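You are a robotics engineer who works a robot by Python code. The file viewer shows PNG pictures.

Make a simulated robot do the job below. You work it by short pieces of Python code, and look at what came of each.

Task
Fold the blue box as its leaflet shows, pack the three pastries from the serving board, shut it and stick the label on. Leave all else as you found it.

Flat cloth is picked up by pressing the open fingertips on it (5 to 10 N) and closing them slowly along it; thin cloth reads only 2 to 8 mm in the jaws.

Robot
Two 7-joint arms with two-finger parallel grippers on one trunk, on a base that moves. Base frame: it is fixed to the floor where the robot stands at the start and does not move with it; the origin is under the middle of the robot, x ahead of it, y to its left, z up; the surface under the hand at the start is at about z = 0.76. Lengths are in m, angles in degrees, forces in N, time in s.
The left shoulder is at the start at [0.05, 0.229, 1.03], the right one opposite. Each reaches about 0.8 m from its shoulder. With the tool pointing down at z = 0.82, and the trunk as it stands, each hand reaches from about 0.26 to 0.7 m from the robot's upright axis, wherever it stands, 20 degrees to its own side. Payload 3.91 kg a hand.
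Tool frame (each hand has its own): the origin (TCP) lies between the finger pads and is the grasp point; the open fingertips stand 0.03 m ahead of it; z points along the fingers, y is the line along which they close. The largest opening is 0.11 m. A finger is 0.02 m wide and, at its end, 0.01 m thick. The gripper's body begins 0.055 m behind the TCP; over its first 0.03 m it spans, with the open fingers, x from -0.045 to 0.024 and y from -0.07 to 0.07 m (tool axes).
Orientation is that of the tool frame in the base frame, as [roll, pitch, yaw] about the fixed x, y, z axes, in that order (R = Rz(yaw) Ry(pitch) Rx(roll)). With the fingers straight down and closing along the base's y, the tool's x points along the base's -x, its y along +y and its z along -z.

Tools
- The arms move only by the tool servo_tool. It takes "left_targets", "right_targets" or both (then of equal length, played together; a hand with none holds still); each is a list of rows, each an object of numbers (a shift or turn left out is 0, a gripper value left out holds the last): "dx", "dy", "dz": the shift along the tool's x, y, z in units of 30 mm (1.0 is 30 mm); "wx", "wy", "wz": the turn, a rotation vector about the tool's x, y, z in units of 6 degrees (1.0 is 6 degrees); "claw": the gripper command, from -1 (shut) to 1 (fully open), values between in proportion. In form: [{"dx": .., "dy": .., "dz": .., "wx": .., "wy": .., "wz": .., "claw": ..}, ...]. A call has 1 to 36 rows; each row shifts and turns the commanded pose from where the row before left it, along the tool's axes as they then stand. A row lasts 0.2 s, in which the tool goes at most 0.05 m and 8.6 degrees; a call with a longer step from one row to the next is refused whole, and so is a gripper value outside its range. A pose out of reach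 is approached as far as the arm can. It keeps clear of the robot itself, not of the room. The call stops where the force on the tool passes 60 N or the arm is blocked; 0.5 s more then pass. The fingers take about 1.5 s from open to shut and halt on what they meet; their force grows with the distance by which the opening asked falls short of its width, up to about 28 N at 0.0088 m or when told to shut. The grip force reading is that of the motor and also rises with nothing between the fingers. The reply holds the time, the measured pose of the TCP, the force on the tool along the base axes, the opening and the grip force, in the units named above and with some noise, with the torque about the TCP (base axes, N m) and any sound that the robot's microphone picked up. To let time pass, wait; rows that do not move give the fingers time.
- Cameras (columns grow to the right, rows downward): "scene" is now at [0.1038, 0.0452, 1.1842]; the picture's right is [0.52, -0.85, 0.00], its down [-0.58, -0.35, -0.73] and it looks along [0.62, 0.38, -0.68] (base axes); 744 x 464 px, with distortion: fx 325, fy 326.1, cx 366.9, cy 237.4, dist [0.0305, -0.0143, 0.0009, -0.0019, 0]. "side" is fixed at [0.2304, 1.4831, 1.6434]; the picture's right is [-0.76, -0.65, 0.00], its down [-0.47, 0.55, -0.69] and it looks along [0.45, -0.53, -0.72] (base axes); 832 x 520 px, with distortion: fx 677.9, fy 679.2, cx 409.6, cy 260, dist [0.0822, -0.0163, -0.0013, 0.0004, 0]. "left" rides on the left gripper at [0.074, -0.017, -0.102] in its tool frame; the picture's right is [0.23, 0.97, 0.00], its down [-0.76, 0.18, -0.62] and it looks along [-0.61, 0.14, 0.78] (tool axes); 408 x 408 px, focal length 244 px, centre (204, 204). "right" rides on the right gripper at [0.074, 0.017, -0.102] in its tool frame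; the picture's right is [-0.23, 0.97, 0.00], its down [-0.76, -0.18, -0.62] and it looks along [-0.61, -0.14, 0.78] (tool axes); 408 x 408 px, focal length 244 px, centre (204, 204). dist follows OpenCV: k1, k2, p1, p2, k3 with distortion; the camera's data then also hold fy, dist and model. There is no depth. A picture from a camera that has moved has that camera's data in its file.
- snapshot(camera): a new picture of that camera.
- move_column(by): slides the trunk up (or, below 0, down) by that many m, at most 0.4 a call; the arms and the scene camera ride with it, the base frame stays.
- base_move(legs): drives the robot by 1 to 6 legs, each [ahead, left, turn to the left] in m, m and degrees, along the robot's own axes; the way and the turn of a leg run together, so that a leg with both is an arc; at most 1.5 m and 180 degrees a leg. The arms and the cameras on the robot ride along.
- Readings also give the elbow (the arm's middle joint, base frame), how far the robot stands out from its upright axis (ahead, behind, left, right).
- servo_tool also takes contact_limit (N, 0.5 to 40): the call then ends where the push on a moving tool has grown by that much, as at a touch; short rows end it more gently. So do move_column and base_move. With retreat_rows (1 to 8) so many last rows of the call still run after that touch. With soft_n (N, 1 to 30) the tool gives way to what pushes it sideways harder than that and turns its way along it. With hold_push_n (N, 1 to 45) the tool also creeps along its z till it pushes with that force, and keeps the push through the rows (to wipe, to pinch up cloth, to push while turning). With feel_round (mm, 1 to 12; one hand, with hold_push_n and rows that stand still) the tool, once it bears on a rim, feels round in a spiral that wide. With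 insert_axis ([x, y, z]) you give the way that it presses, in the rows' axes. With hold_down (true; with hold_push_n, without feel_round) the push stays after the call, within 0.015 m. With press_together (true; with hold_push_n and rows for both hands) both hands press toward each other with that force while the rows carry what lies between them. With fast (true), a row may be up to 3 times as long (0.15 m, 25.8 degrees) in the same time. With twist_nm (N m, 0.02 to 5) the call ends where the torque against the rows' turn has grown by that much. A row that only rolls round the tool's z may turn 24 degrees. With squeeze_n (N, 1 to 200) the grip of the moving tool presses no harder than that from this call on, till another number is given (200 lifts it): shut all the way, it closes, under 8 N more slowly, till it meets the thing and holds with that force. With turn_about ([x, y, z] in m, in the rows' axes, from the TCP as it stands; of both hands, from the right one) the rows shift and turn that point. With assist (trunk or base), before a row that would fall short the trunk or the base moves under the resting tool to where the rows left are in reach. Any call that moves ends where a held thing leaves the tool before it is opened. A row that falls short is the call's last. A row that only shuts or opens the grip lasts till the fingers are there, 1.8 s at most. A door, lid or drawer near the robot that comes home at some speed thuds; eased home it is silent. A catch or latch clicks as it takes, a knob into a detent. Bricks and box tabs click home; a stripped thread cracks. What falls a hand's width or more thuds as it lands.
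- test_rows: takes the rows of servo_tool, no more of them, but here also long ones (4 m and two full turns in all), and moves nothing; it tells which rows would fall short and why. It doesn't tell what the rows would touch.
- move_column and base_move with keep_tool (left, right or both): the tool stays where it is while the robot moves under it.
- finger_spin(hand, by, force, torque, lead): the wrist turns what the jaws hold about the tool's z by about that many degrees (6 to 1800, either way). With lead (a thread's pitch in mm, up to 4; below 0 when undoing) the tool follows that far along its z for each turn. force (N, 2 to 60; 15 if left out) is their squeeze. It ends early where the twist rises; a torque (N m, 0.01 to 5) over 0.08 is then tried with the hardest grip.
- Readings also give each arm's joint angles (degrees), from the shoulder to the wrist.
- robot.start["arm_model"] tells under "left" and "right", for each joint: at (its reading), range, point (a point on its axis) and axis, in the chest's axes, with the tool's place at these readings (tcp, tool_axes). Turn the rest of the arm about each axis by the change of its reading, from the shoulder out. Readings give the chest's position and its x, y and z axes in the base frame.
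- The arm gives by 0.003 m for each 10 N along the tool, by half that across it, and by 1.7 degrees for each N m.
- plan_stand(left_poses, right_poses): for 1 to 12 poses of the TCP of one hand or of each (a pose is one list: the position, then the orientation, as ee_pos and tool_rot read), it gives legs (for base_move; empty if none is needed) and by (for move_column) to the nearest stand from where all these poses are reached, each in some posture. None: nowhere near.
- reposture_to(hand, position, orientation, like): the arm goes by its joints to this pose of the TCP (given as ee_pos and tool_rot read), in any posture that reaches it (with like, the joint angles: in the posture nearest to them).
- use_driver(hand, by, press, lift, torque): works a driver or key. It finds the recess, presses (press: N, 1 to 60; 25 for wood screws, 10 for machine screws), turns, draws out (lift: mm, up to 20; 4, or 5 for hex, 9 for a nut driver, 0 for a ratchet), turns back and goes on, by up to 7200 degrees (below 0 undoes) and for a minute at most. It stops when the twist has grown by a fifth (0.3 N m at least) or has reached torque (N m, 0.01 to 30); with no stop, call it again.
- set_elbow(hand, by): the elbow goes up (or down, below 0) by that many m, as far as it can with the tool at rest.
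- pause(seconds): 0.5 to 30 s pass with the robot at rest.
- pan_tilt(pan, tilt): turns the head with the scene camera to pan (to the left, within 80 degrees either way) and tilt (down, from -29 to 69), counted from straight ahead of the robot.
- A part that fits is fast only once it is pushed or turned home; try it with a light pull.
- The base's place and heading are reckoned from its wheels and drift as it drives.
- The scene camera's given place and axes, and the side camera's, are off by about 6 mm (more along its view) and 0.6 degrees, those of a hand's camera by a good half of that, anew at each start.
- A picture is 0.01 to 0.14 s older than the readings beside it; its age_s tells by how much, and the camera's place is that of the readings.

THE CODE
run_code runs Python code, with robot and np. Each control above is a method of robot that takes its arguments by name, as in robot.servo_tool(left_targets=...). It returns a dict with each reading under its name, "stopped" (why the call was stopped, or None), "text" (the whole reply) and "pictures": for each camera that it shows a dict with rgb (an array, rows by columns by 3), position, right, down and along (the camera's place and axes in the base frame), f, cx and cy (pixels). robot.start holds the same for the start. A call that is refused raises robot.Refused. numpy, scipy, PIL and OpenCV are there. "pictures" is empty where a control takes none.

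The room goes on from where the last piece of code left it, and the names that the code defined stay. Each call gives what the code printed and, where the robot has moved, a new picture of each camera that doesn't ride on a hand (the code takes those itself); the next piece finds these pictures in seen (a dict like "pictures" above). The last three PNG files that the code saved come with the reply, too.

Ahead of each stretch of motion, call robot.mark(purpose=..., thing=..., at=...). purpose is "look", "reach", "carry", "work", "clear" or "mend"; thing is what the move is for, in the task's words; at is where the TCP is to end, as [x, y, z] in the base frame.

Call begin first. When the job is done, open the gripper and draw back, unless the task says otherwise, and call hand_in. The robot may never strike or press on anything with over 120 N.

Request:
begin()

```text
The code runs in /workdir/runs/start0.
clock: 0.0
left_ee_pos: [0.3116, 0.3972, 0.9111]
left_tool_rot: [180.0, 0.1, 180.0]
left_ft_force: [-0.4, 0.2, -0.3]
left_torque: [0.02, -0.01, 0.02]
left_width: 0.11
left_grasp_force: 0.1
left_joint angles: [-7.1, 83.7, 25.8, 124.7, 95.6, -108.8, 33.8]
left_elbow: [0.0655, 0.5363, 1.0042]
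right_ee_pos: [0.4164, 0.0162, 0.9374]
right_tool_rot: [-180.0, 0.0, -179.9]
right_ft_force: [0.2, 0.1, 0.3]
right_torque: [0.01, -0.03, -0.03]
right_width: 0.1099
right_grasp_force: 0.0
right_joint angles: [89.0, 9.9, -71.2, 92.4, -90.2, 108.6, -97.6]
right_elbow: [0.3619, -0.2624, 1.0288]
trunk travel left (down, up): [-0.25, 0.253]
robot x, y, heading: [0.002, -0.0014, 0.1]
stands out: [0.461, 0.295, 0.603, 0.324]
chest position: [-0.0004, 0.0001, 1.0299]
chest axes: [[1.0, 0.0, 0.0], [0.0, 1.0, 0.0], [0.0, 0.0, 1.0]]
head pan, tilt: [31.3, 43.0]
at 0 s; pictures: scene, side
```

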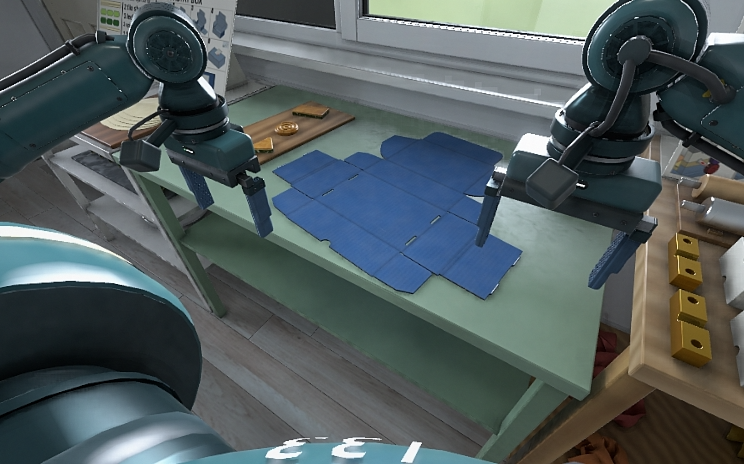

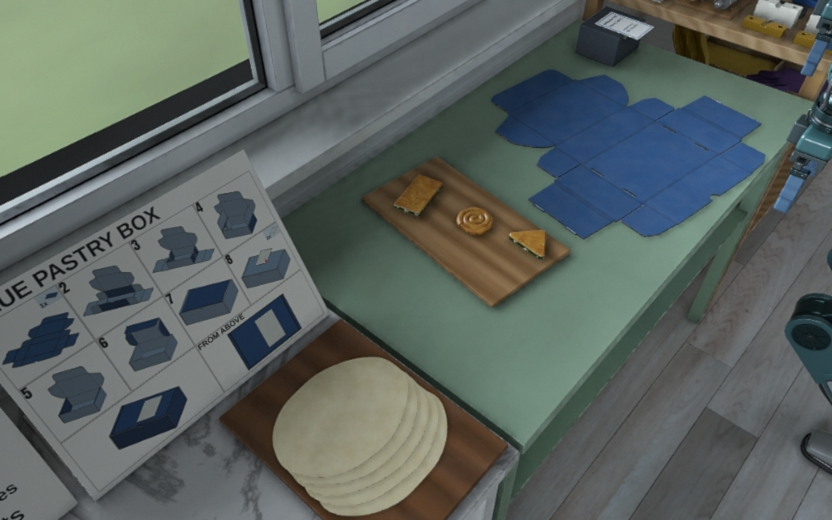

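```python
import numpy as np, cv2, json
from PIL import Image
def show(d,ind=0):
    for k,v in d.items():
        if isinstance(v,dict):
            print(' '*ind+k+':'); show(v,ind+2)
        elif isinstance(v,np.ndarray) and v.size>20: print(' '*ind+k, v.shape)
        else: print(' '*ind+k, v)
show(robot.start)
print([m for m in dir(robot) if not m.startswith('_')])
for c in ['left','right']:
    r=robot.snapshot(camera=c)
    Image.fromarray(r['pictures'][c]['rgb']).resize((816,816),Image.LANCZOS).save(f'{c}.png')
im=robot.start['pictures']['side']['rgb']
Image.fromarray(im[140:520,0:340]).resize((340*4,380*4),Image.LANCZOS).save('leaf.png')
```

```text
stopped None
text clock: 0.0
left_ee_pos: [0.3116, 0.3972, 0.9111]
left_tool_rot: [180.0, 0.1, 180.0]
left_ft_force: [-0.4, 0.2, -0.3]
left_torque: [0.02, -0.01, 0.02]
left_width: 0.11
left_grasp_force: 0.1
left_joint angles: [-7.1, 83.7, 25.8, 124.7, 95.6, -108.8, 33.8]
left_elbow: [0.0655, 0.5363, 1.0042]
right_ee_pos: [0.4164, 0.0162, 0.9374]
right_tool_rot: [-180.0, 0.0, -179.9]
right_ft_force: [0.2, 0.1, 0.3]
right_torque: [0.01, -0.03, -0.03]
right_width: 0.1099
right_grasp_force: 0.0
right_joint angles: [89.0, 9.9, -71.2, 92.4, -90.2, 108.6, -97.6]
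right_elbow: [0.3619, -0.2624, 1.0288]
trunk travel left (down, up): [-0.25, 0.253]
robot x, y, heading: [0.002, -0.0014, 0.1]
stands out: [0.461, 0.295, 0.603, 0.324]
chest position: [-0.0004, 0.0001, 1.0299]
chest axes: [[1.0, 0.0, 0.0], [0.0, 1.0, 0.0], [0.0, 0.0, 1.0]]
head pan, tilt: [31.3, 43.0]
clock 0.0
left_ee_pos [0.3116, 0.3972, 0.9111]
left_tool_rot [180.0, 0.1, 180.0]
left_ft_force [-0.4, 0.2, -0.3]
left_torque [0.02, -0.01, 0.02]
left_width 0.11
left_grasp_force 0.1
left_joint angles [-7.1, 83.7, 25.8, 124.7, 95.6, -108.8, 33.8]
left_elbow [0.0655, 0.5363, 1.0042]
right_ee_pos [0.4164, 0.0162, 0.9374]
right_tool_rot [-180.0, 0.0, -179.9]
right_ft_force [0.2, 0.1, 0.3]
right_torque [0.01, -0.03, -0.03]
right_width 0.1099
right_grasp_force 0.0
right_joint angles [89.0, 9.9, -71.2, 92.4, -90.2, 108.6, -97.6]
right_elbow [0.3619, -0.2624, 1.0288]
trunk travel left (down, up) [-0.25, 0.253]
robot x, y, heading [0.002, -0.0014, 0.1]
stands out [0.461, 0.295, 0.603, 0.324]
chest position [-0.0004, 0.0001, 1.0299]
chest axes [[1.0, 0.0, 0.0], [0.0, 1.0, 0.0], [0.0, 0.0, 1.0]]
head pan, tilt [31.3, 43.0]
pictures:
  scene:
    position [0.1038 0.0452 1.1842]
    right [ 0.5188 -0.8549  0.    ]
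    down [-0.5832 -0.3539 -0.7311]
    along [ 0.625   0.3793 -0.6822]
    f 325.0
    cx 366.9
    cy 237.4
    fy 326.1
    dist [ 0.0305 -0.0143  0.0009 -0.0019  0.    ]
    model radial
    age_s 0.026
    rgb (464, 744, 3)
  right:
    position [0.3426 0.0327 1.038 ]
    right [2.279e-01 9.736e-01 8.000e-04]
    down [ 0.7607 -0.1787  0.624 ]
    along [ 0.6078 -0.1417 -0.7814]
    f 243.9
    cx 204.0
    cy 204.0
    age_s 0.044
    rgb (408, 408, 3)
  left:
    position [0.2372 0.3805 1.0127]
    right [-2.256e-01  9.742e-01  1.000e-04]
    down [0.7615 0.1762 0.6237]
    along [ 0.6077  0.1408 -0.7816]
    f 243.9
    cx 204.0
    cy 204.0
    age_s 0.054
    rgb (408, 408, 3)
  side:
    position [0.2304 1.4831 1.6434]
    right [-0.7594 -0.6506  0.    ]
    down [-0.4678  0.546  -0.695 ]
    along [ 0.4522 -0.5278 -0.719 ]
    f 677.9
    cx 409.6
    cy 260.0
    fy 679.2
    dist [ 0.0822 -0.0163 -0.0013  0.0004  0.    ]
    model radial
    age_s 0.048
    rgb (520, 832, 3)
arm_model:
  left:
    at [-7.06, 83.71, 25.75, 124.74, 95.58, -108.84, 33.83]
    range [[-66.0, 170.0], [-23.0, 147.0], [-147.0, 147.0], [2.0, 144.0], [-164.0, 164.0], [-115.0, 115.0], [-172.0, 172.0]]
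    point [[0.05, 0.1646, 0.0], [0.05, 0.229, 0.0], [0.0487, 0.3214, -0.0101], [0.0648, 0.5381, -0.0273], [0.1508, 0.5043, 0.0055], [0.3111, 0.3968, 0.0715], [0.3111, 0.3968, 0.0165]]
    axis [[0.0, -1.0, 0.0], [0.9924, 0.0, -0.1228], [0.0134, -0.994, 0.1087], [0.3212, -0.0986, -0.9419], [-0.7858, 0.5273, -0.3232], [-0.5572, -0.8304, 0.0002], [-0.0001, 0.0002, 1.0]]
    slides [False, False, False, False, False, False, False]
    tcp [0.3111, 0.3967, -0.1185]
    tool_axes [[-1.0, 0.0007, -0.0001], [0.0007, 1.0, -0.0002], [0.0001, -0.0002, -1.0]]
  right:
    at [89.02, 9.86, -71.24, 92.44, -90.2, 108.62, -97.61]
    range [[-66.0, 170.0], [-23.0, 147.0], [-147.0, 147.0], [2.0, 144.0], [-164.0, 164.0], [-115.0, 115.0], [-172.0, 172.0]]
    point [[0.05, -0.1646, 0.0], [0.05, -0.229, 0.0], [0.1416, -0.2449, -0.0016], [0.3587, -0.2634, 0.0011], [0.3906, -0.1759, 0.0317], [0.4162, 0.0158, 0.0968], [0.4162, 0.0158, 0.0418]]
    axis [[0.0, -1.0, 0.0], [-0.0171, 0.0, -0.9999], [0.9851, -0.1712, -0.0169], [-0.0388, -0.3168, 0.9477], [0.1256, 0.9394, 0.3191], [-0.9912, 0.1325, 0.0], [0.0, -0.0001, -1.0]]
    slides [False, False, False, False, False, False, False]
    tcp [0.4162, 0.0158, -0.0932]
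    tool_axes [[-1.0, 0.0, 0.0], [0.0, 1.0, -0.0001], [0.0, -0.0001, -1.0]]
['Refused', 'start']
at 0 s; pictures: left.png, right.png, leaf.png
```

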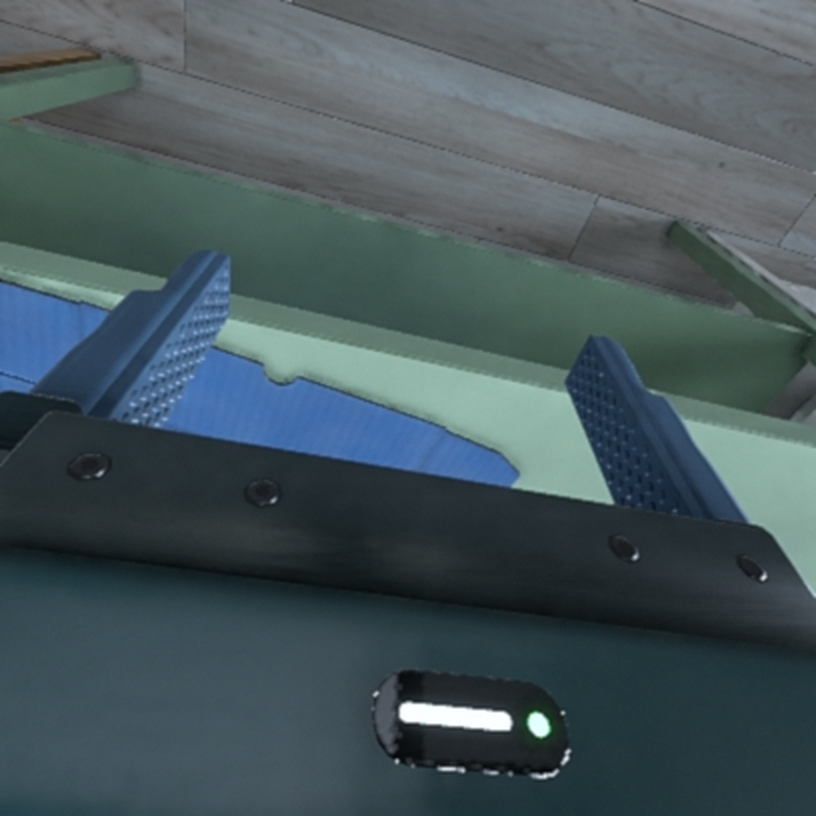

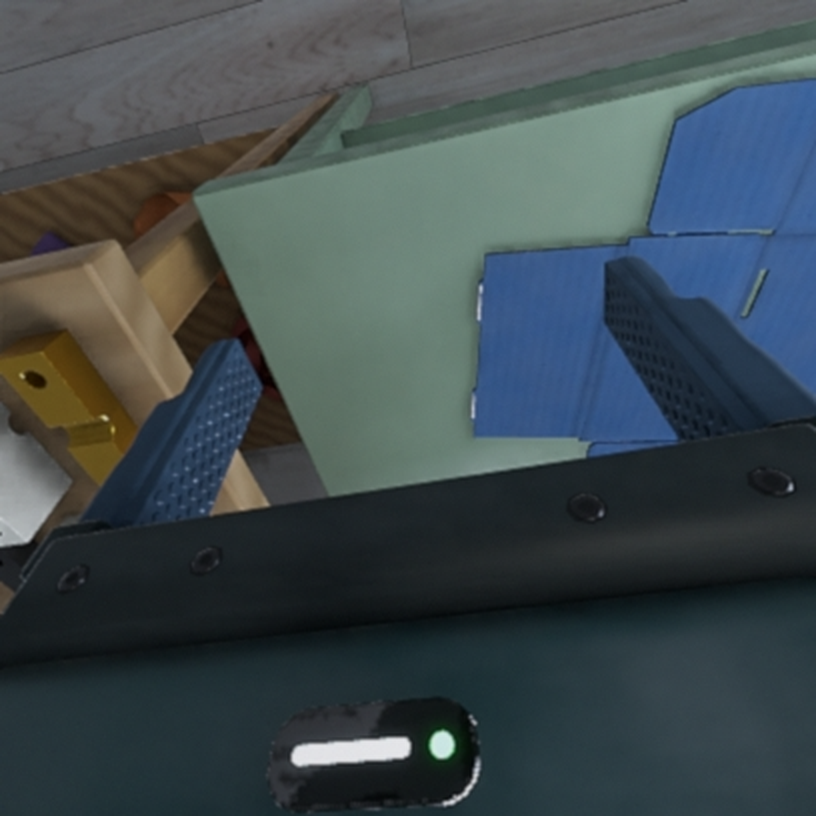

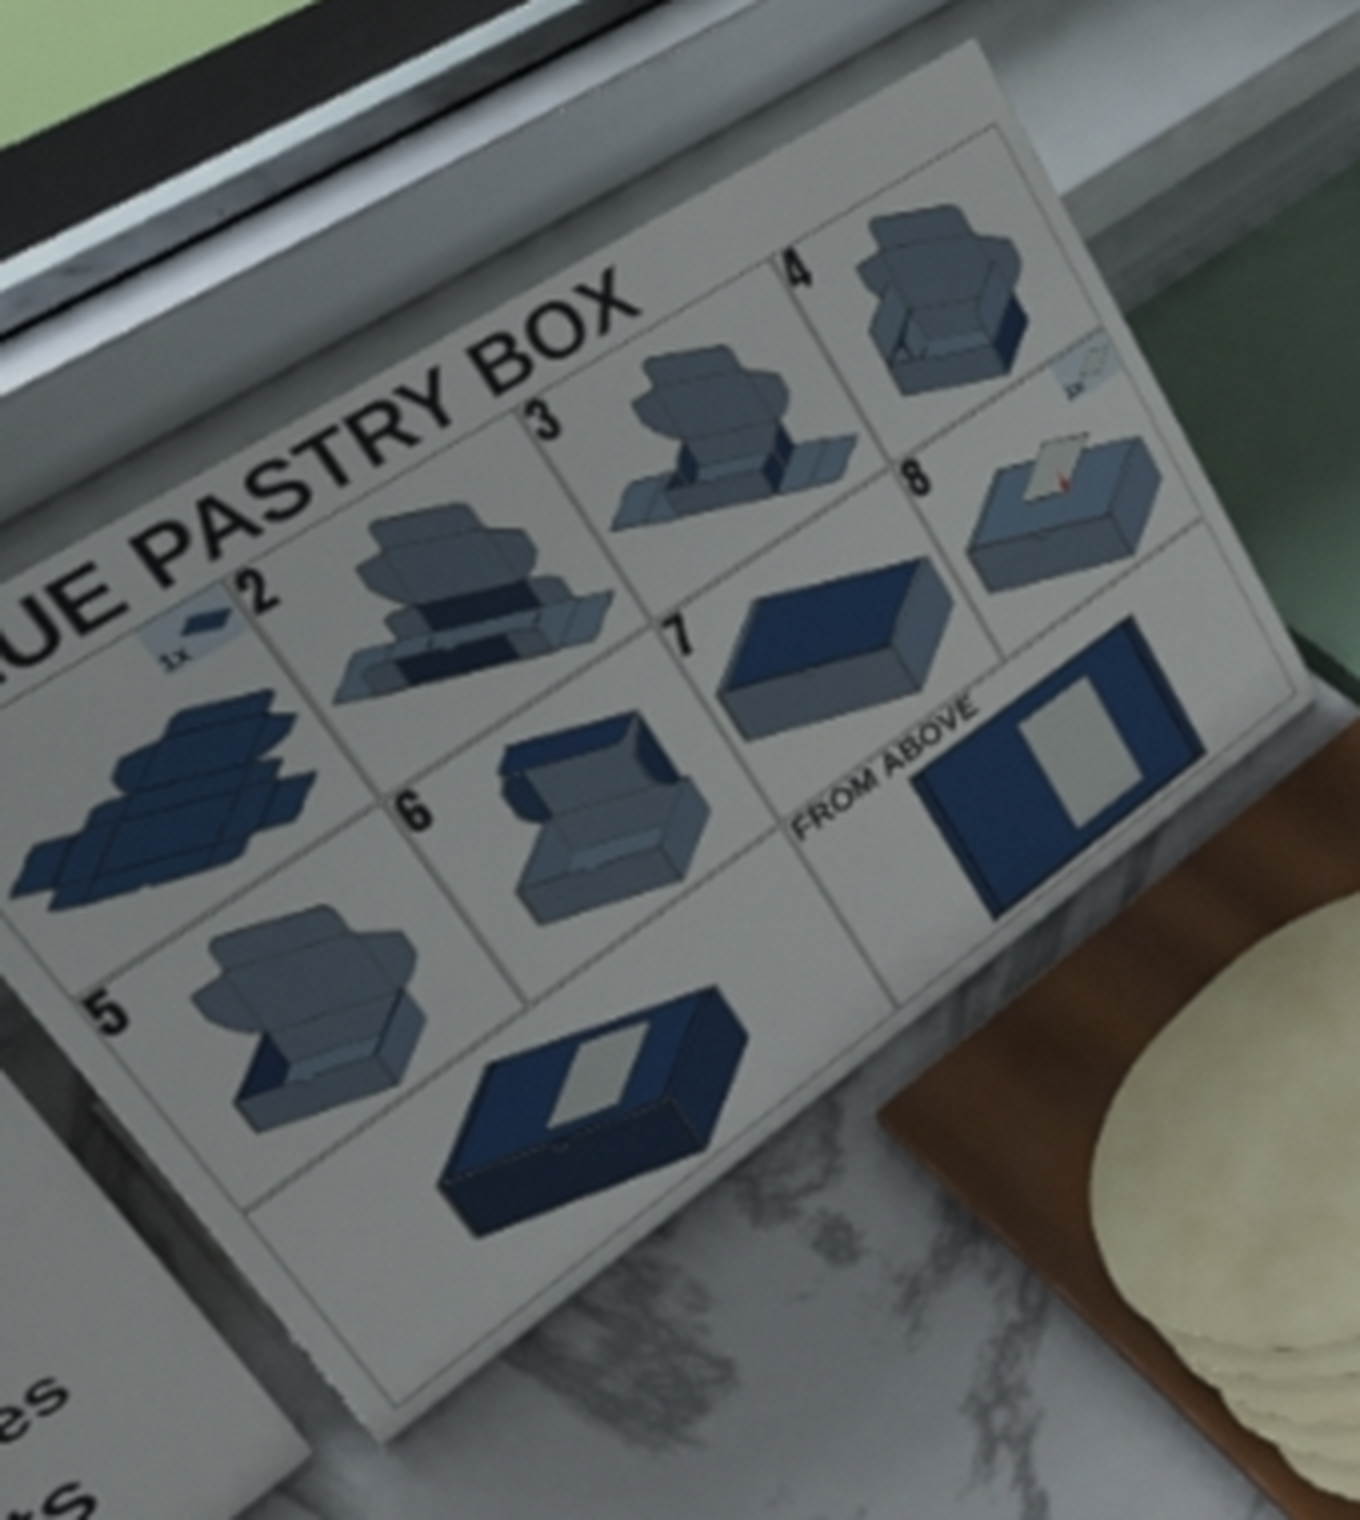

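```python
def snap(c,n=1):
    acc=None
    for i in range(n):
        p=robot.snapshot(camera=c)['pictures'][c]
        acc=p['rgb'].astype(np.float32) if acc is None else acc+p['rgb']
    p=dict(p); p['rgb']=acc/n
    return p
def Kd(p):
    K=np.array([[p['f'],0,p['cx']],[0,p.get('fy',p['f']),p['cy']],[0,0,1.]])
    d=np.array(p.get('dist',np.zeros(5)),float)
    return K,d
def Rc(p): return np.array([p['right'],p['down'],p['along']],float)
def proj(p,P):
    P=np.asarray(P,float).reshape(-1,3)
    K,d=Kd(p); c=(P-np.array(p['position']))@Rc(p).T
    x=c[:,0]/c[:,2]; y=c[:,1]/c[:,2]; r2=x*x+y*y
    k=1+d[0]*r2+d[1]*r2**2+d[4]*r2**3
    xd=x*k+2*d[2]*x*y+d[3]*(r2+2*x*x); yd=y*k+d[2]*(r2+2*y*y)+2*d[3]*x*y
    uv=np.stack([K[0,0]*xd+K[0,2],K[1,1]*yd+K[1,2]],1)
    uv[(c[:,2]<=0.005)|(r2>3.2)]=-1e4
    return uv
def ray(p,uv):
    K,d=Kd(p)
    n=cv2.undistortPoints(np.asarray(uv,float).reshape(-1,1,2),K,d).reshape(-1,2)
    v=np.c_[n,np.ones(len(n))]@Rc(p)
    return v/np.linalg.norm(v,axis=1,keepdims=True)
def onz(p,uv,z):
    v=ray(p,uv); o=np.array(p['position'])
    return o+v*((z-o[2])/v[:,2])[:,None]
def tri(ps,uvs):
    A=np.zeros((3,3));b=np.zeros(3);L=[]
    for p,uv in zip(ps,uvs):
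        v=ray(p,uv)[0];M=np.eye(3)-np.outer(v,v);A+=M;b+=M@np.array(p['position']);L.append((M,np.array(p['position'])))
    X=np.linalg.solve(A,b)
    return X,[float(np.linalg.norm(M@(X-o))) for M,o in L]
def u8(a,g=1.0): return np.clip(a*g,0,255).astype(np.uint8)
def top(p,x0,x1,y0,y1,z,res=0.0005,grid=0.05,g=1.0):
    xs=np.arange(x1,x0,-res); ys=np.arange(y1,y0,-res)
    X,Y=np.meshgrid(xs,ys,indexing='ij')
    uv=proj(p,np.stack([X.ravel(),Y.ravel(),np.full(X.size,z)],1)).astype(np.float32)
    im=u8(cv2.remap(np.asarray(p['rgb'],np.float32),uv[:,0].reshape(X.shape),uv[:,1].reshape(X.shape),cv2.INTER_CUBIC),g).copy()
    if grid:
        for x in np.arange(np.ceil(x0/grid)*grid,x1,grid):
            r=int(round((x1-x)/res)); cv2.line(im,(0,r),(14,r),(255,255,0),1); cv2.putText(im,f'{x:.2f}',(16,r+4),0,0.45,(255,255,0),1)
            for y in np.arange(np.ceil(y0/grid)*grid,y1,grid):
                c=int(round((y1-y)/res)); cv2.drawMarker(im,(c,r),(255,255,0),cv2.MARKER_CROSS,5,1)
        for y in np.arange(np.ceil(y0/grid)*grid,y1,grid):
            c=int(round((y1-y)/res)); cv2.putText(im,f'{y:.2f}',(c-15,14),0,0.45,(255,255,0),1)
    return im
def crop(p,u0,u1,v0,v1,s=4,g=1.0,ticks=20):
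    im=np.asarray(p['rgb'],np.float32)[v0:v1,u0:u1]
    im=u8(cv2.resize(im,None,fx=s,fy=s,interpolation=cv2.INTER_CUBIC),g).copy()
    if ticks:
        for u in range(-(-u0//ticks)*ticks,u1,ticks):
            c=int((u-u0+.5)*s); cv2.line(im,(c,0),(c,8),(255,255,0),1); cv2.putText(im,str(u),(c-12,20),0,0.4,(255,255,0),1)
        for v in range(-(-v0//ticks)*ticks,v1,ticks):
            r=int((v-v0+.5)*s); cv2.line(im,(0,r),(8,r),(255,255,0),1); cv2.putText(im,str(v),(10,r+4),0,0.4,(255,255,0),1)
    return im
def sv(im,n): Image.fromarray(im).save(n)
sd0=snap('side',12); sc0=snap('scene',12); l0=snap('left',6); r0=snap('right',6)
src=np.float32([[245,150],[328,316],[96,500],[-75,305]])
# leaflet
src=np.float32([[249.3,171],[324,313.5],[98.5,491.5],[-42,320]])
dst=np.float32([[1500,150],[1500,1050],[50,1050],[50,150]])
H=cv2.getPerspectiveTransform(src,dst)
sv(u8(cv2.warpPerspective(sd0['rgb'],H,(1550,1100),flags=cv2.INTER_CUBIC),1.9),'leaf.png')
sv(top(sd0,0.28,0.95,-0.1,0.85,0.76,0.0007,g=1.4),'tside.png')
sv(top(sc0,0.28,0.95,-0.1,0.85,0.76,0.0007,g=1.3),'tscene.png')
```

```text
at 0 s; pictures: leaf.png, tside.png, tscene.png
```

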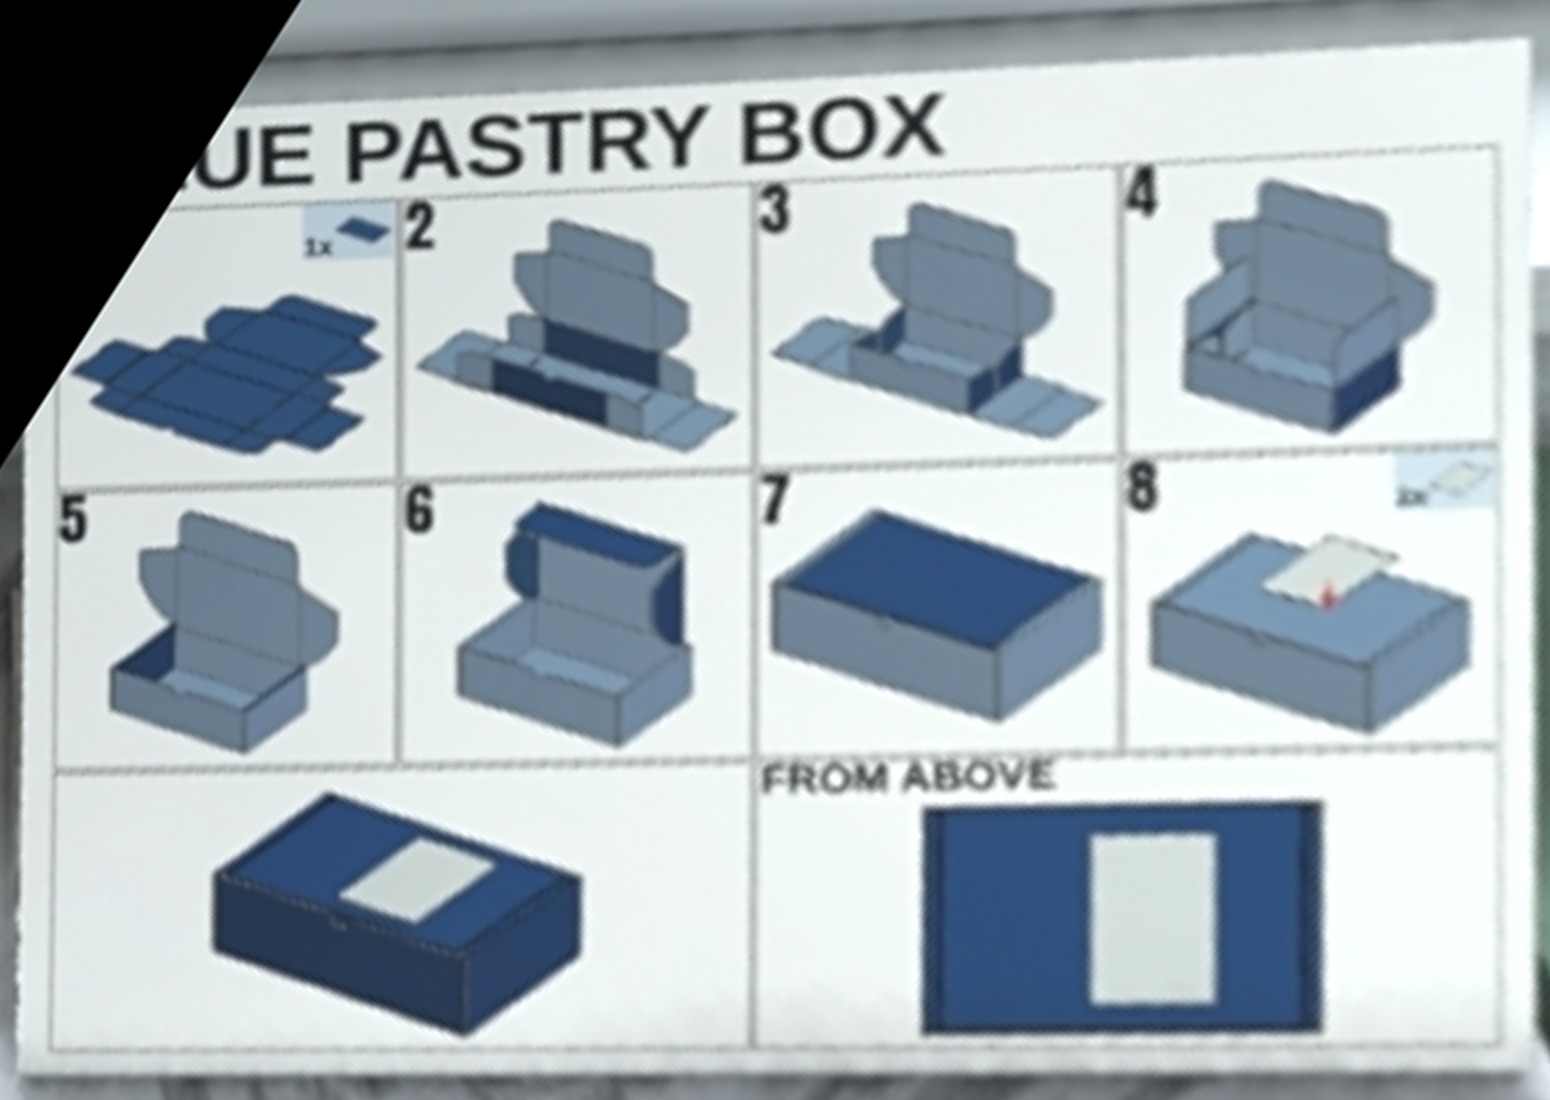

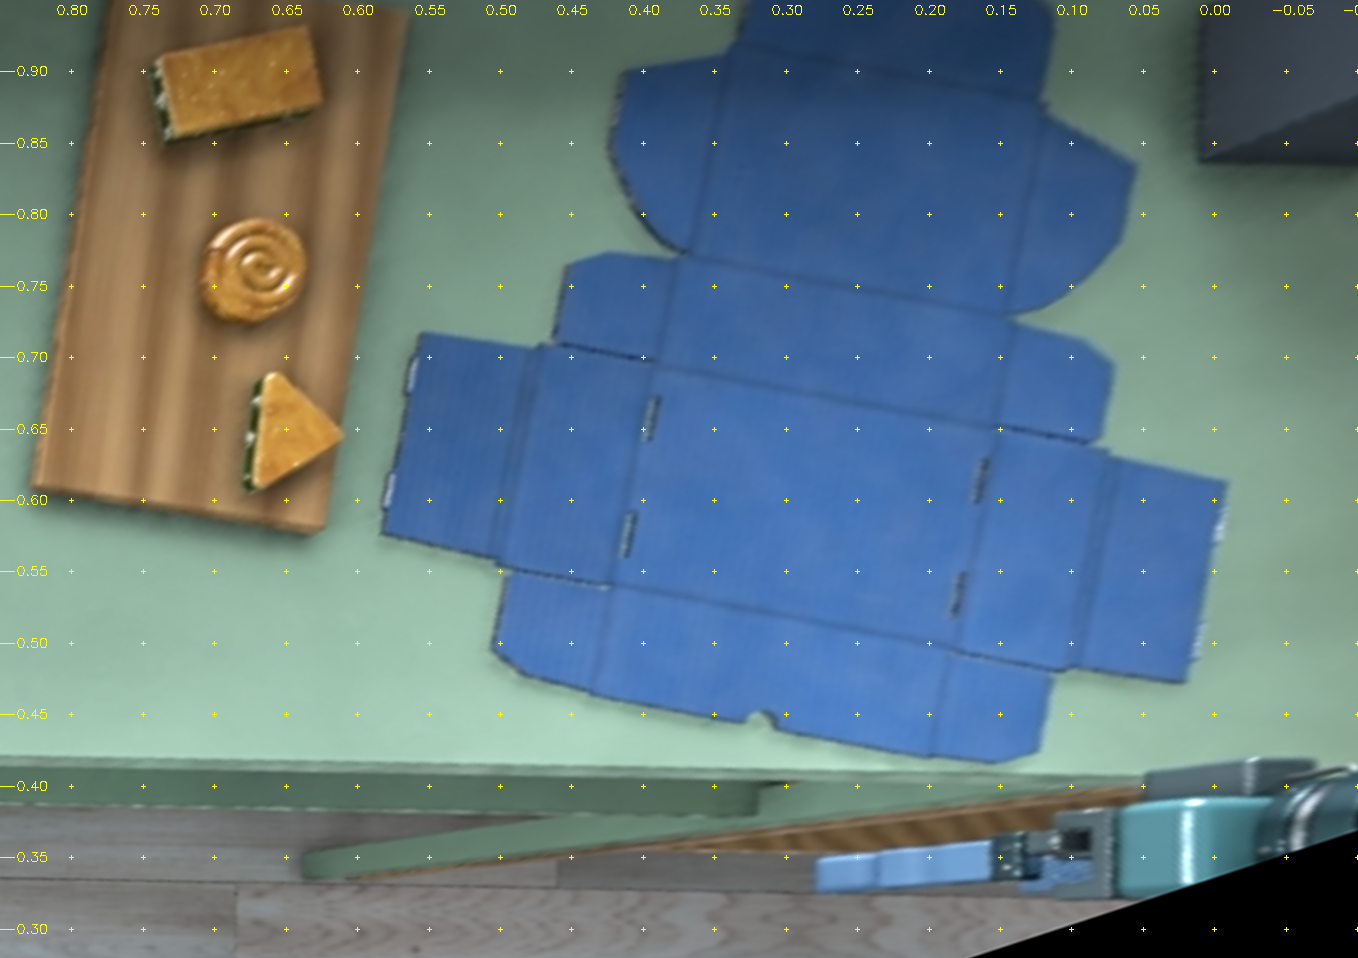

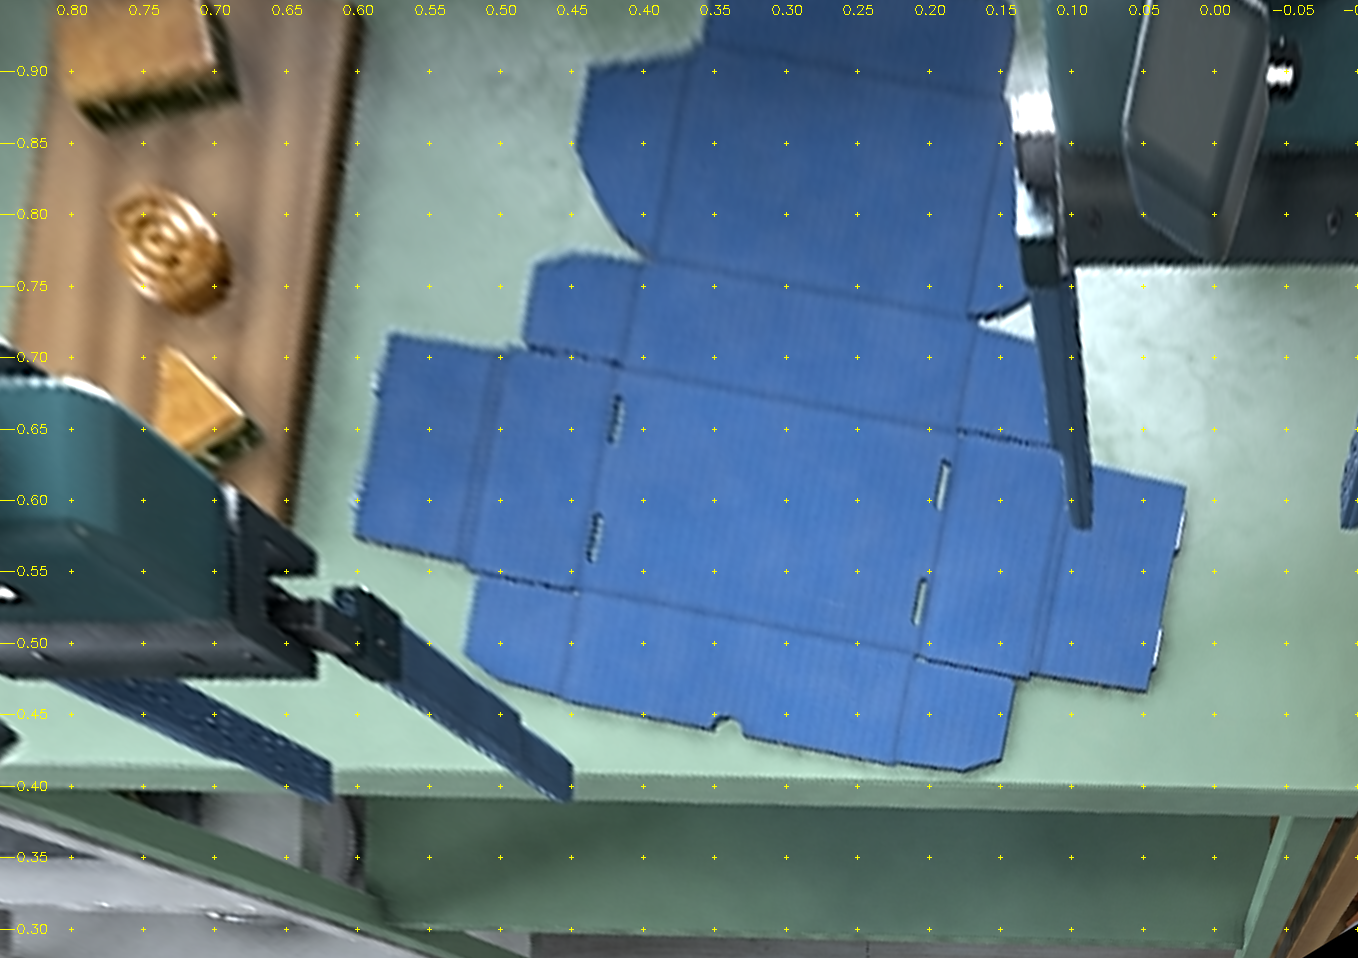

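```python
sv(crop(sd0,470,790,0,260,5,1.6),'a.png')
sv(crop(sc0,255,545,115,315,5,1.3),'b.png')
sv(crop(sd0,560,680,0,80,12,1.3,10),'c.png')
```

```text
at 0 s; pictures: a.png, b.png, c.png
```

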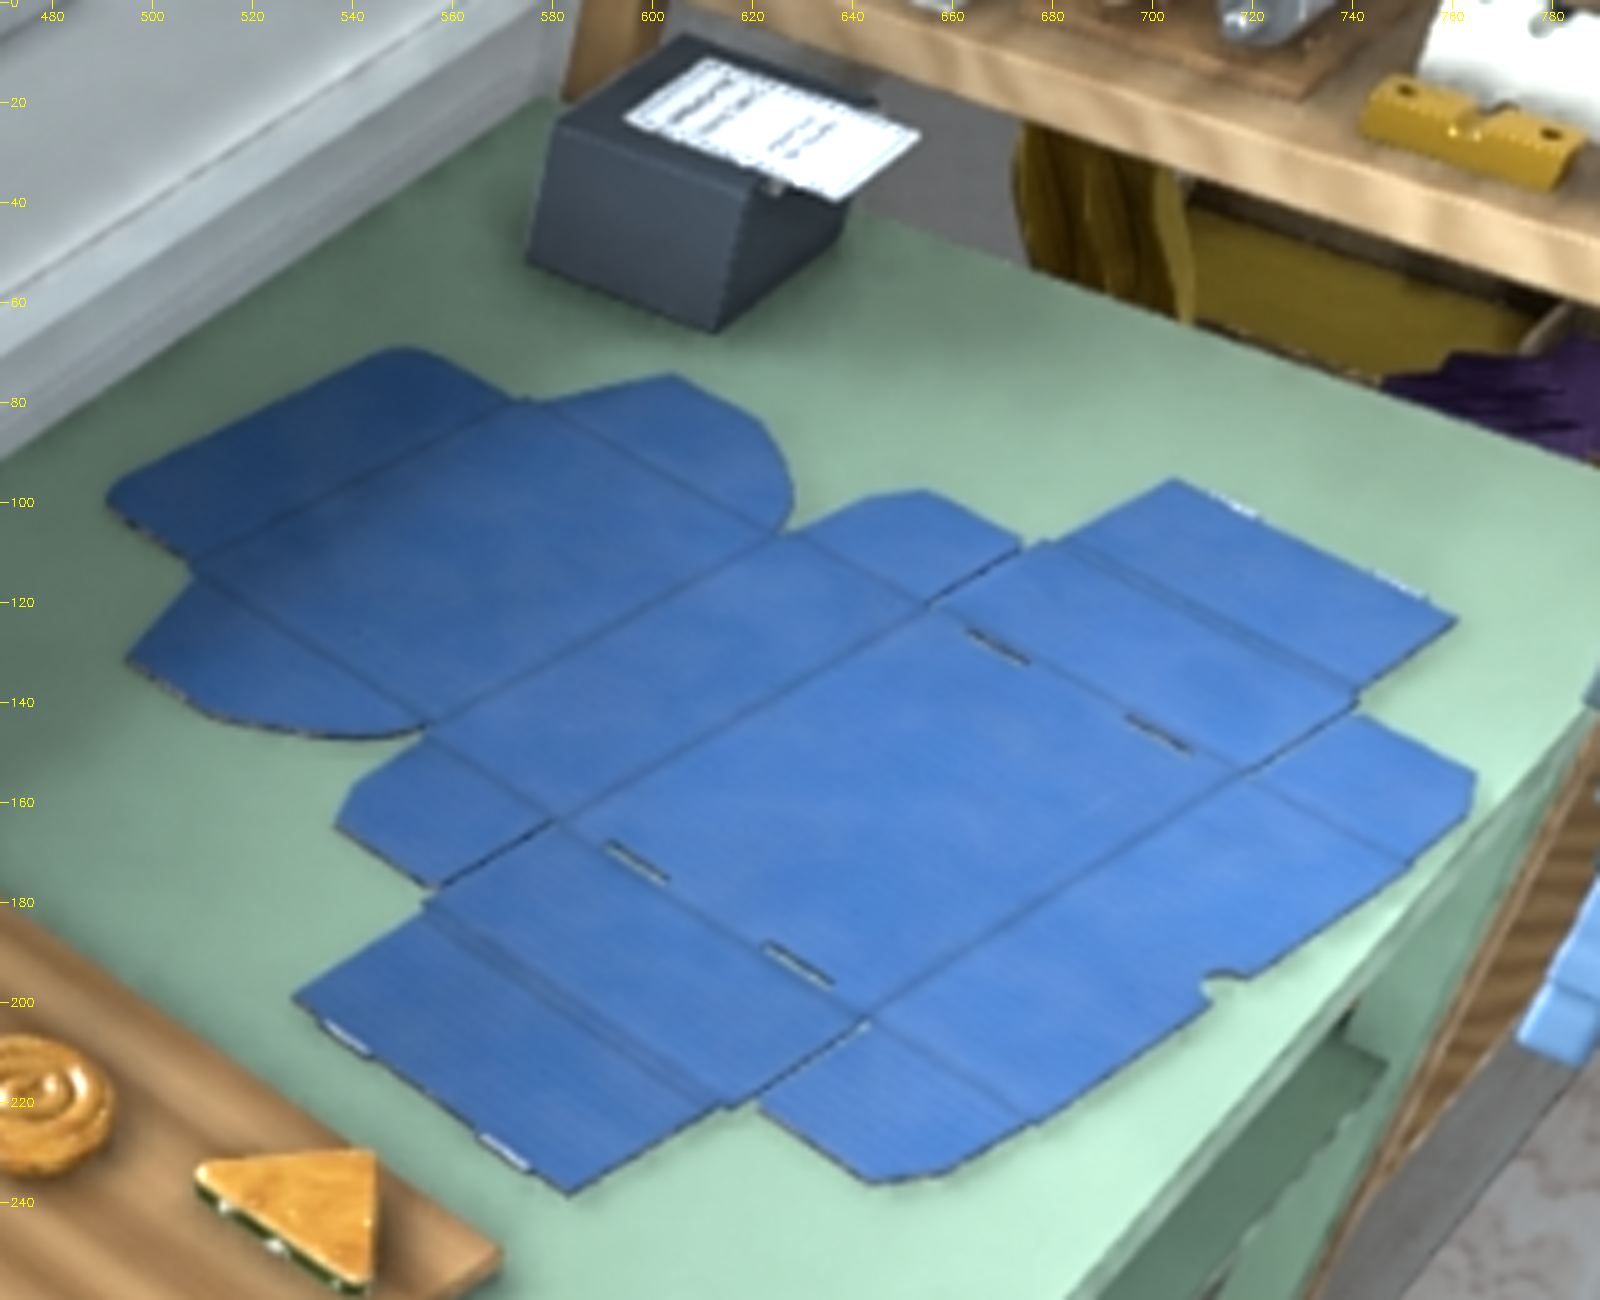

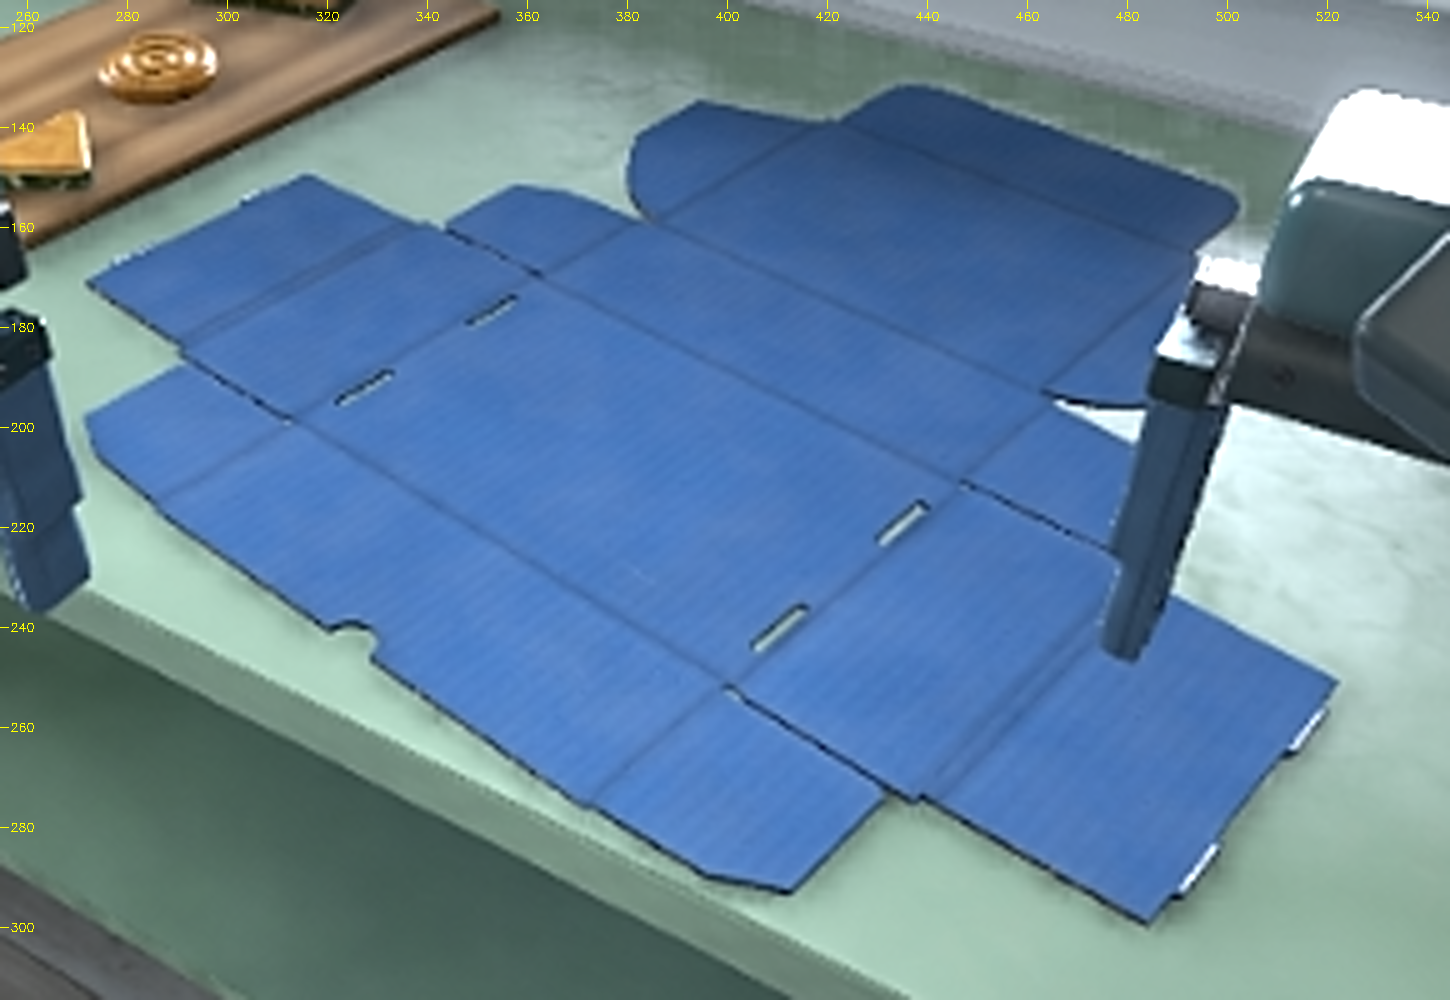

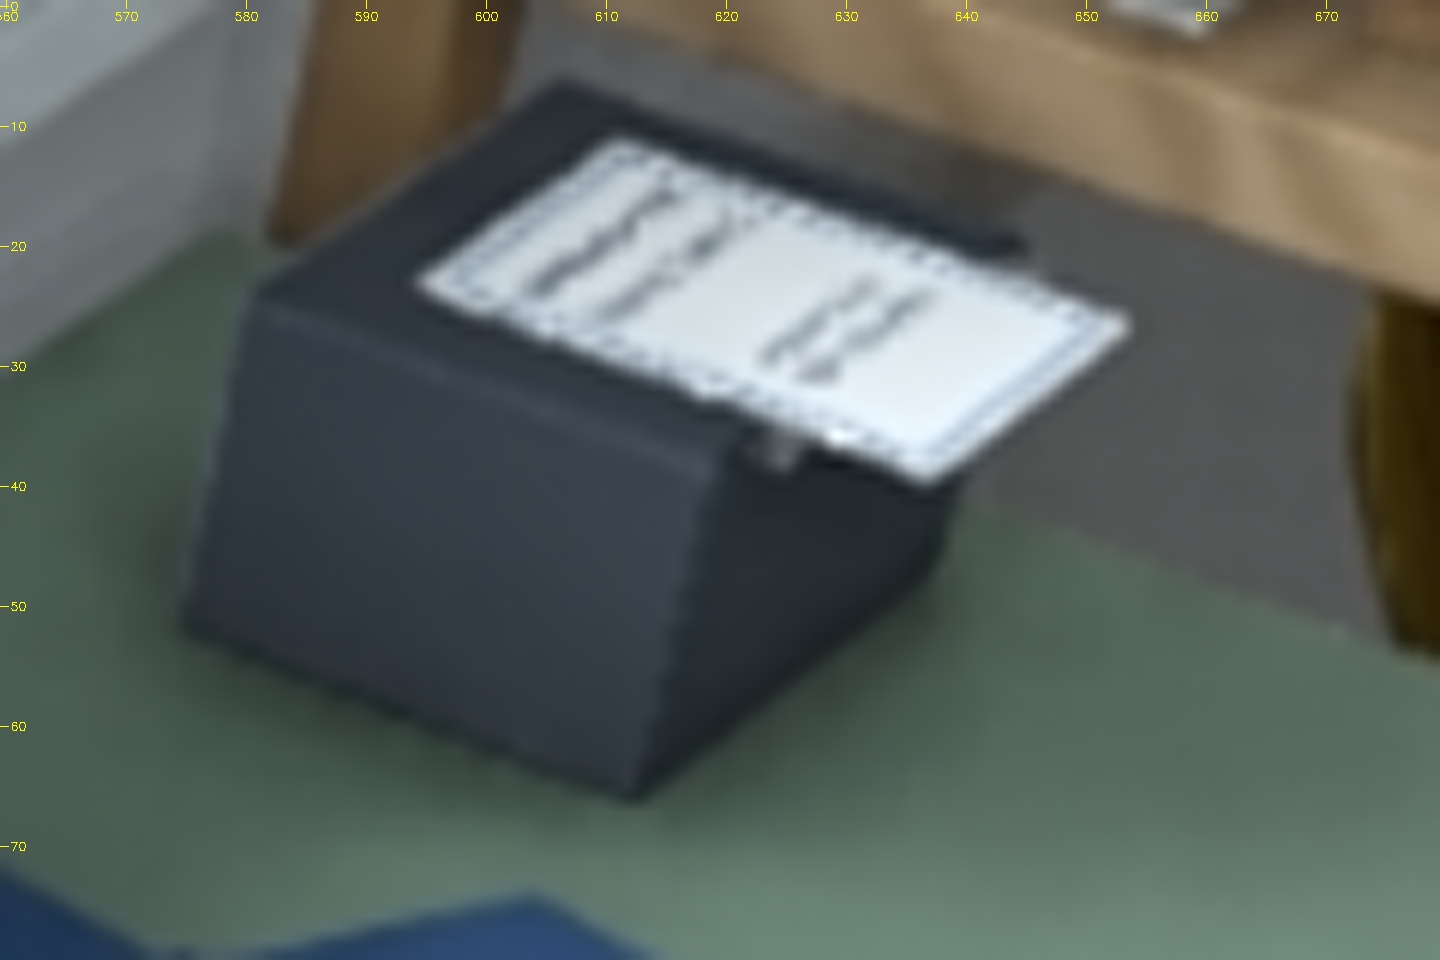

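```python
from scipy.optimize import least_squares
from scipy.spatial.transform import Rotation as Rot, Slerp
A={'BL':(553,820),'BR':(931,603),'FL':(868,1016),'FR':(1247,773),'LIb':(292,997),'LIf':(569,1194),'RIb':(1174,478),'RIf':(1459,621),
'sLB':(637,862),'sLF':(798,964),'sRB':(997,646),'sRF':(1159,734),'FtL':(1036,1122),'FtR':(1412,862),'BtL':(428,733),'BtR':(795,531),'LF':(125,658),'lidL':(192,570),
'eLB1':(433,887),'eLB2':(334,825),'eRF1':(1361,713),'eRF2':(1476,773),'eLF1':(759,1108),'eLF2':(871,1183),'LOf':(728,1108),'LOb':(423,903),'ROf':(1359,704)}
B={'BL':(542,275),'BR':(962,483),'FL':(295,420),'FR':(726,686),'LIb':(308,174),'LIf':(87,283),'RIb':(1339,682),'RIf':(1147,921),
'sLB':(492,310),'sLF':(364,387),'sRB':(903,524),'sRF':(780,628),'FtL':(157,502),'FtR':(588,804),'BtL':(644,223),'BtR':(1050,397),'LF':(700,100),'lidL':(828,121),
'eLB1':(444,227),'eLB2':(517,184),'eRF1':(885,792),'eRF2':(790,891),'eLF1':(186,365),'eLF2':(85,415),'LOf':(179,352),'LOb':(428,222),'ROf':(914,800)}
C={'RIf':(486,253),'RIb':(474,436),'sRF':(755,292),'FR':(775,233),'eRF1':(649,230),'eRF2':(676,120),'ROf':(630,238)}
D={'eLF2':(520,473)}
obs=[{k:(470+x/5-.5,y/5-.5) for k,(x,y) in A.items()},{k:(255+x/5-.5,115+y/5-.5) for k,(x,y) in B.items()},{k:(x/2-.5,y/2-.5) for k,(x,y) in C.items()},{k:(x/2-.5,y/2-.5) for k,(x,y) in D.items()}]
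cams=[sd0,sc0,r0,l0]; sig=[(0.006,0.6),(0.006,0.6),(0.0035,0.35),(0.0035,0.35)]
def adj(p,e):
    q=dict(p); R=Rc(p)
    q['position']=np.array(p['position'])+e[:3]@R
    R2=Rot.from_rotvec(np.radians(e[3:6])).as_matrix().T@R
    q['right'],q['down'],q['along']=R2
    return q
keys=list(A); X0=np.array([onz(sc0,obs[1][k],0.765)[0] for k in keys])
flat=['BL','BR','FL','FR','sLB','sLF','sRB','sRF']
def res(v):
    E=v[:24].reshape(4,6); zb=v[24]; X=v[25:].reshape(-1,3); r=[]
    for c,o,e,s in zip(cams,obs,E,sig):
        q=adj(c,e); ks=list(o)
        r+=list(((proj(q,X[[keys.index(k) for k in ks]])-np.array([o[k] for k in ks]))/0.5).ravel())
        r+=list(e[:3]/s[0]*1.4)+list(e[3:]/s[1]*1.4)
    r+=[(X[keys.index(k),2]-zb)/0.0003 for k in flat]
    r+=[(zb-0.763)/0.004]
    return np.array(r)
s=least_squares(res,np.r_[np.zeros(24),0.763,X0.ravel()])
E=s.x[:24].reshape(4,6); zb=s.x[24]; X=s.x[25:].reshape(-1,3)
np.set_printoptions(precision=4,suppress=True,linewidth=150)
print(E,zb,np.sqrt(np.mean(s.fun**2)))
Pt=dict(zip(keys,X)); c0=np.mean([Pt[k] for k in ['BL','BR','FL','FR']],0)
ey=(Pt['BL']-Pt['BR']+Pt['FL']-Pt['FR']); ey[2]=0; ey/=np.linalg.norm(ey); ex=np.array([ey[1],-ey[0],0])
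print(c0,np.degrees(np.arctan2(ex[1],ex[0])))
for k in keys: d=Pt[k]-c0; print(k,Pt[k],np.round(1000*np.array([d@ex,d@ey,d[2]]),1))
sv(crop(sd0,740,832,0,230,6,1.3),'a.png')
sv(crop(sc0,140,300,110,250,8,1.5),'b.png')
sv(crop(sc0,460,680,130,300,6,1.5),'c.png')
```

```text
[[ 0.0015  0.0035  0.0003 -0.4417  0.1011  0.2627]
 [-0.0014  0.0038  0.0007 -0.2514 -0.3647  0.2224]
 [-0.0011 -0.0007 -0.0002 -0.0104 -0.0828 -0.1145]
 [-0.      0.0039 -0.0005 -0.2556  0.0074  0.0572]] 0.7616067706944071 0.41397377380175393
[0.5791 0.3111 0.7616] -11.45482396166107
BL [0.6799 0.4129 0.7616] [ 78.5 119.8  -0.1]
BR [0.6319 0.1797 0.7616] [  77.8 -118.3   -0. ]
FL [0.5256 0.442  0.7616] [-78.5 117.6  -0. ]
FR [0.4792 0.2099 0.7617] [ -77.8 -119.     0.1]
LIb [0.7013 0.5717 0.7604] [ 68.  279.7  -1.2]
LIf [0.5631 0.5979 0.7598] [-72.6 277.9  -1.8]
RIb [0.5936 0.0232 0.7612] [  71.3 -279.4   -0.4]
RIf [0.4551 0.0508 0.7606] [ -69.9 -279.7   -1. ]
sLB [0.6402 0.4157 0.7616] [ 39.  114.6   0. ]
sLF [0.5606 0.4312 0.7616] [-42.  113.9  -0. ]
sRB [0.5958 0.1906 0.7616] [  40.3 -114.9   -0. ]
sRF [0.516  0.2067 0.7616] [ -41.2 -114.9   -0. ]
FtL [0.4518 0.4555 0.7613] [-153.5  116.2   -0.3]
FtR [0.4059 0.2241 0.7619] [-152.5 -119.7    0.3]
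BtL [0.7504 0.3951 0.7602] [151.2 116.3  -1.4]
BtR [0.7037 0.1683 0.7635] [ 150.4 -115.2    1.9]
LF [0.8803 0.4328 0.761 ] [271.  179.1  -0.7]
lidL [0.8953 0.3604 0.7608] [300.1 111.1  -0.8]
eLB1 [0.6948 0.4799 0.7602] [ 79.9 188.4  -1.5]
eLB2 [0.748  0.471  0.7603] [133.7 190.2  -1.3]
eRF1 [0.4613 0.141  0.7621] [ -81.7 -190.1    0.5]
eRF2 [0.4093 0.1508 0.7606] [-134.7 -190.8   -1. ]
eLF1 [0.5336 0.5115 0.7595] [-84.4 187.3  -2.1]
eLF2 [0.4822 0.523  0.7602] [-137.1  188.4   -1.5]
LOf [0.5411 0.5207 0.7604] [-78.9 197.8  -1.3]
LOb [0.6935 0.4897 0.7597] [ 76.7 197.7  -1.9]
ROf [0.4648 0.1319 0.7597] [ -76.4 -198.4   -1.9]
at 0 s; pictures: a.png, b.png, c.png
```

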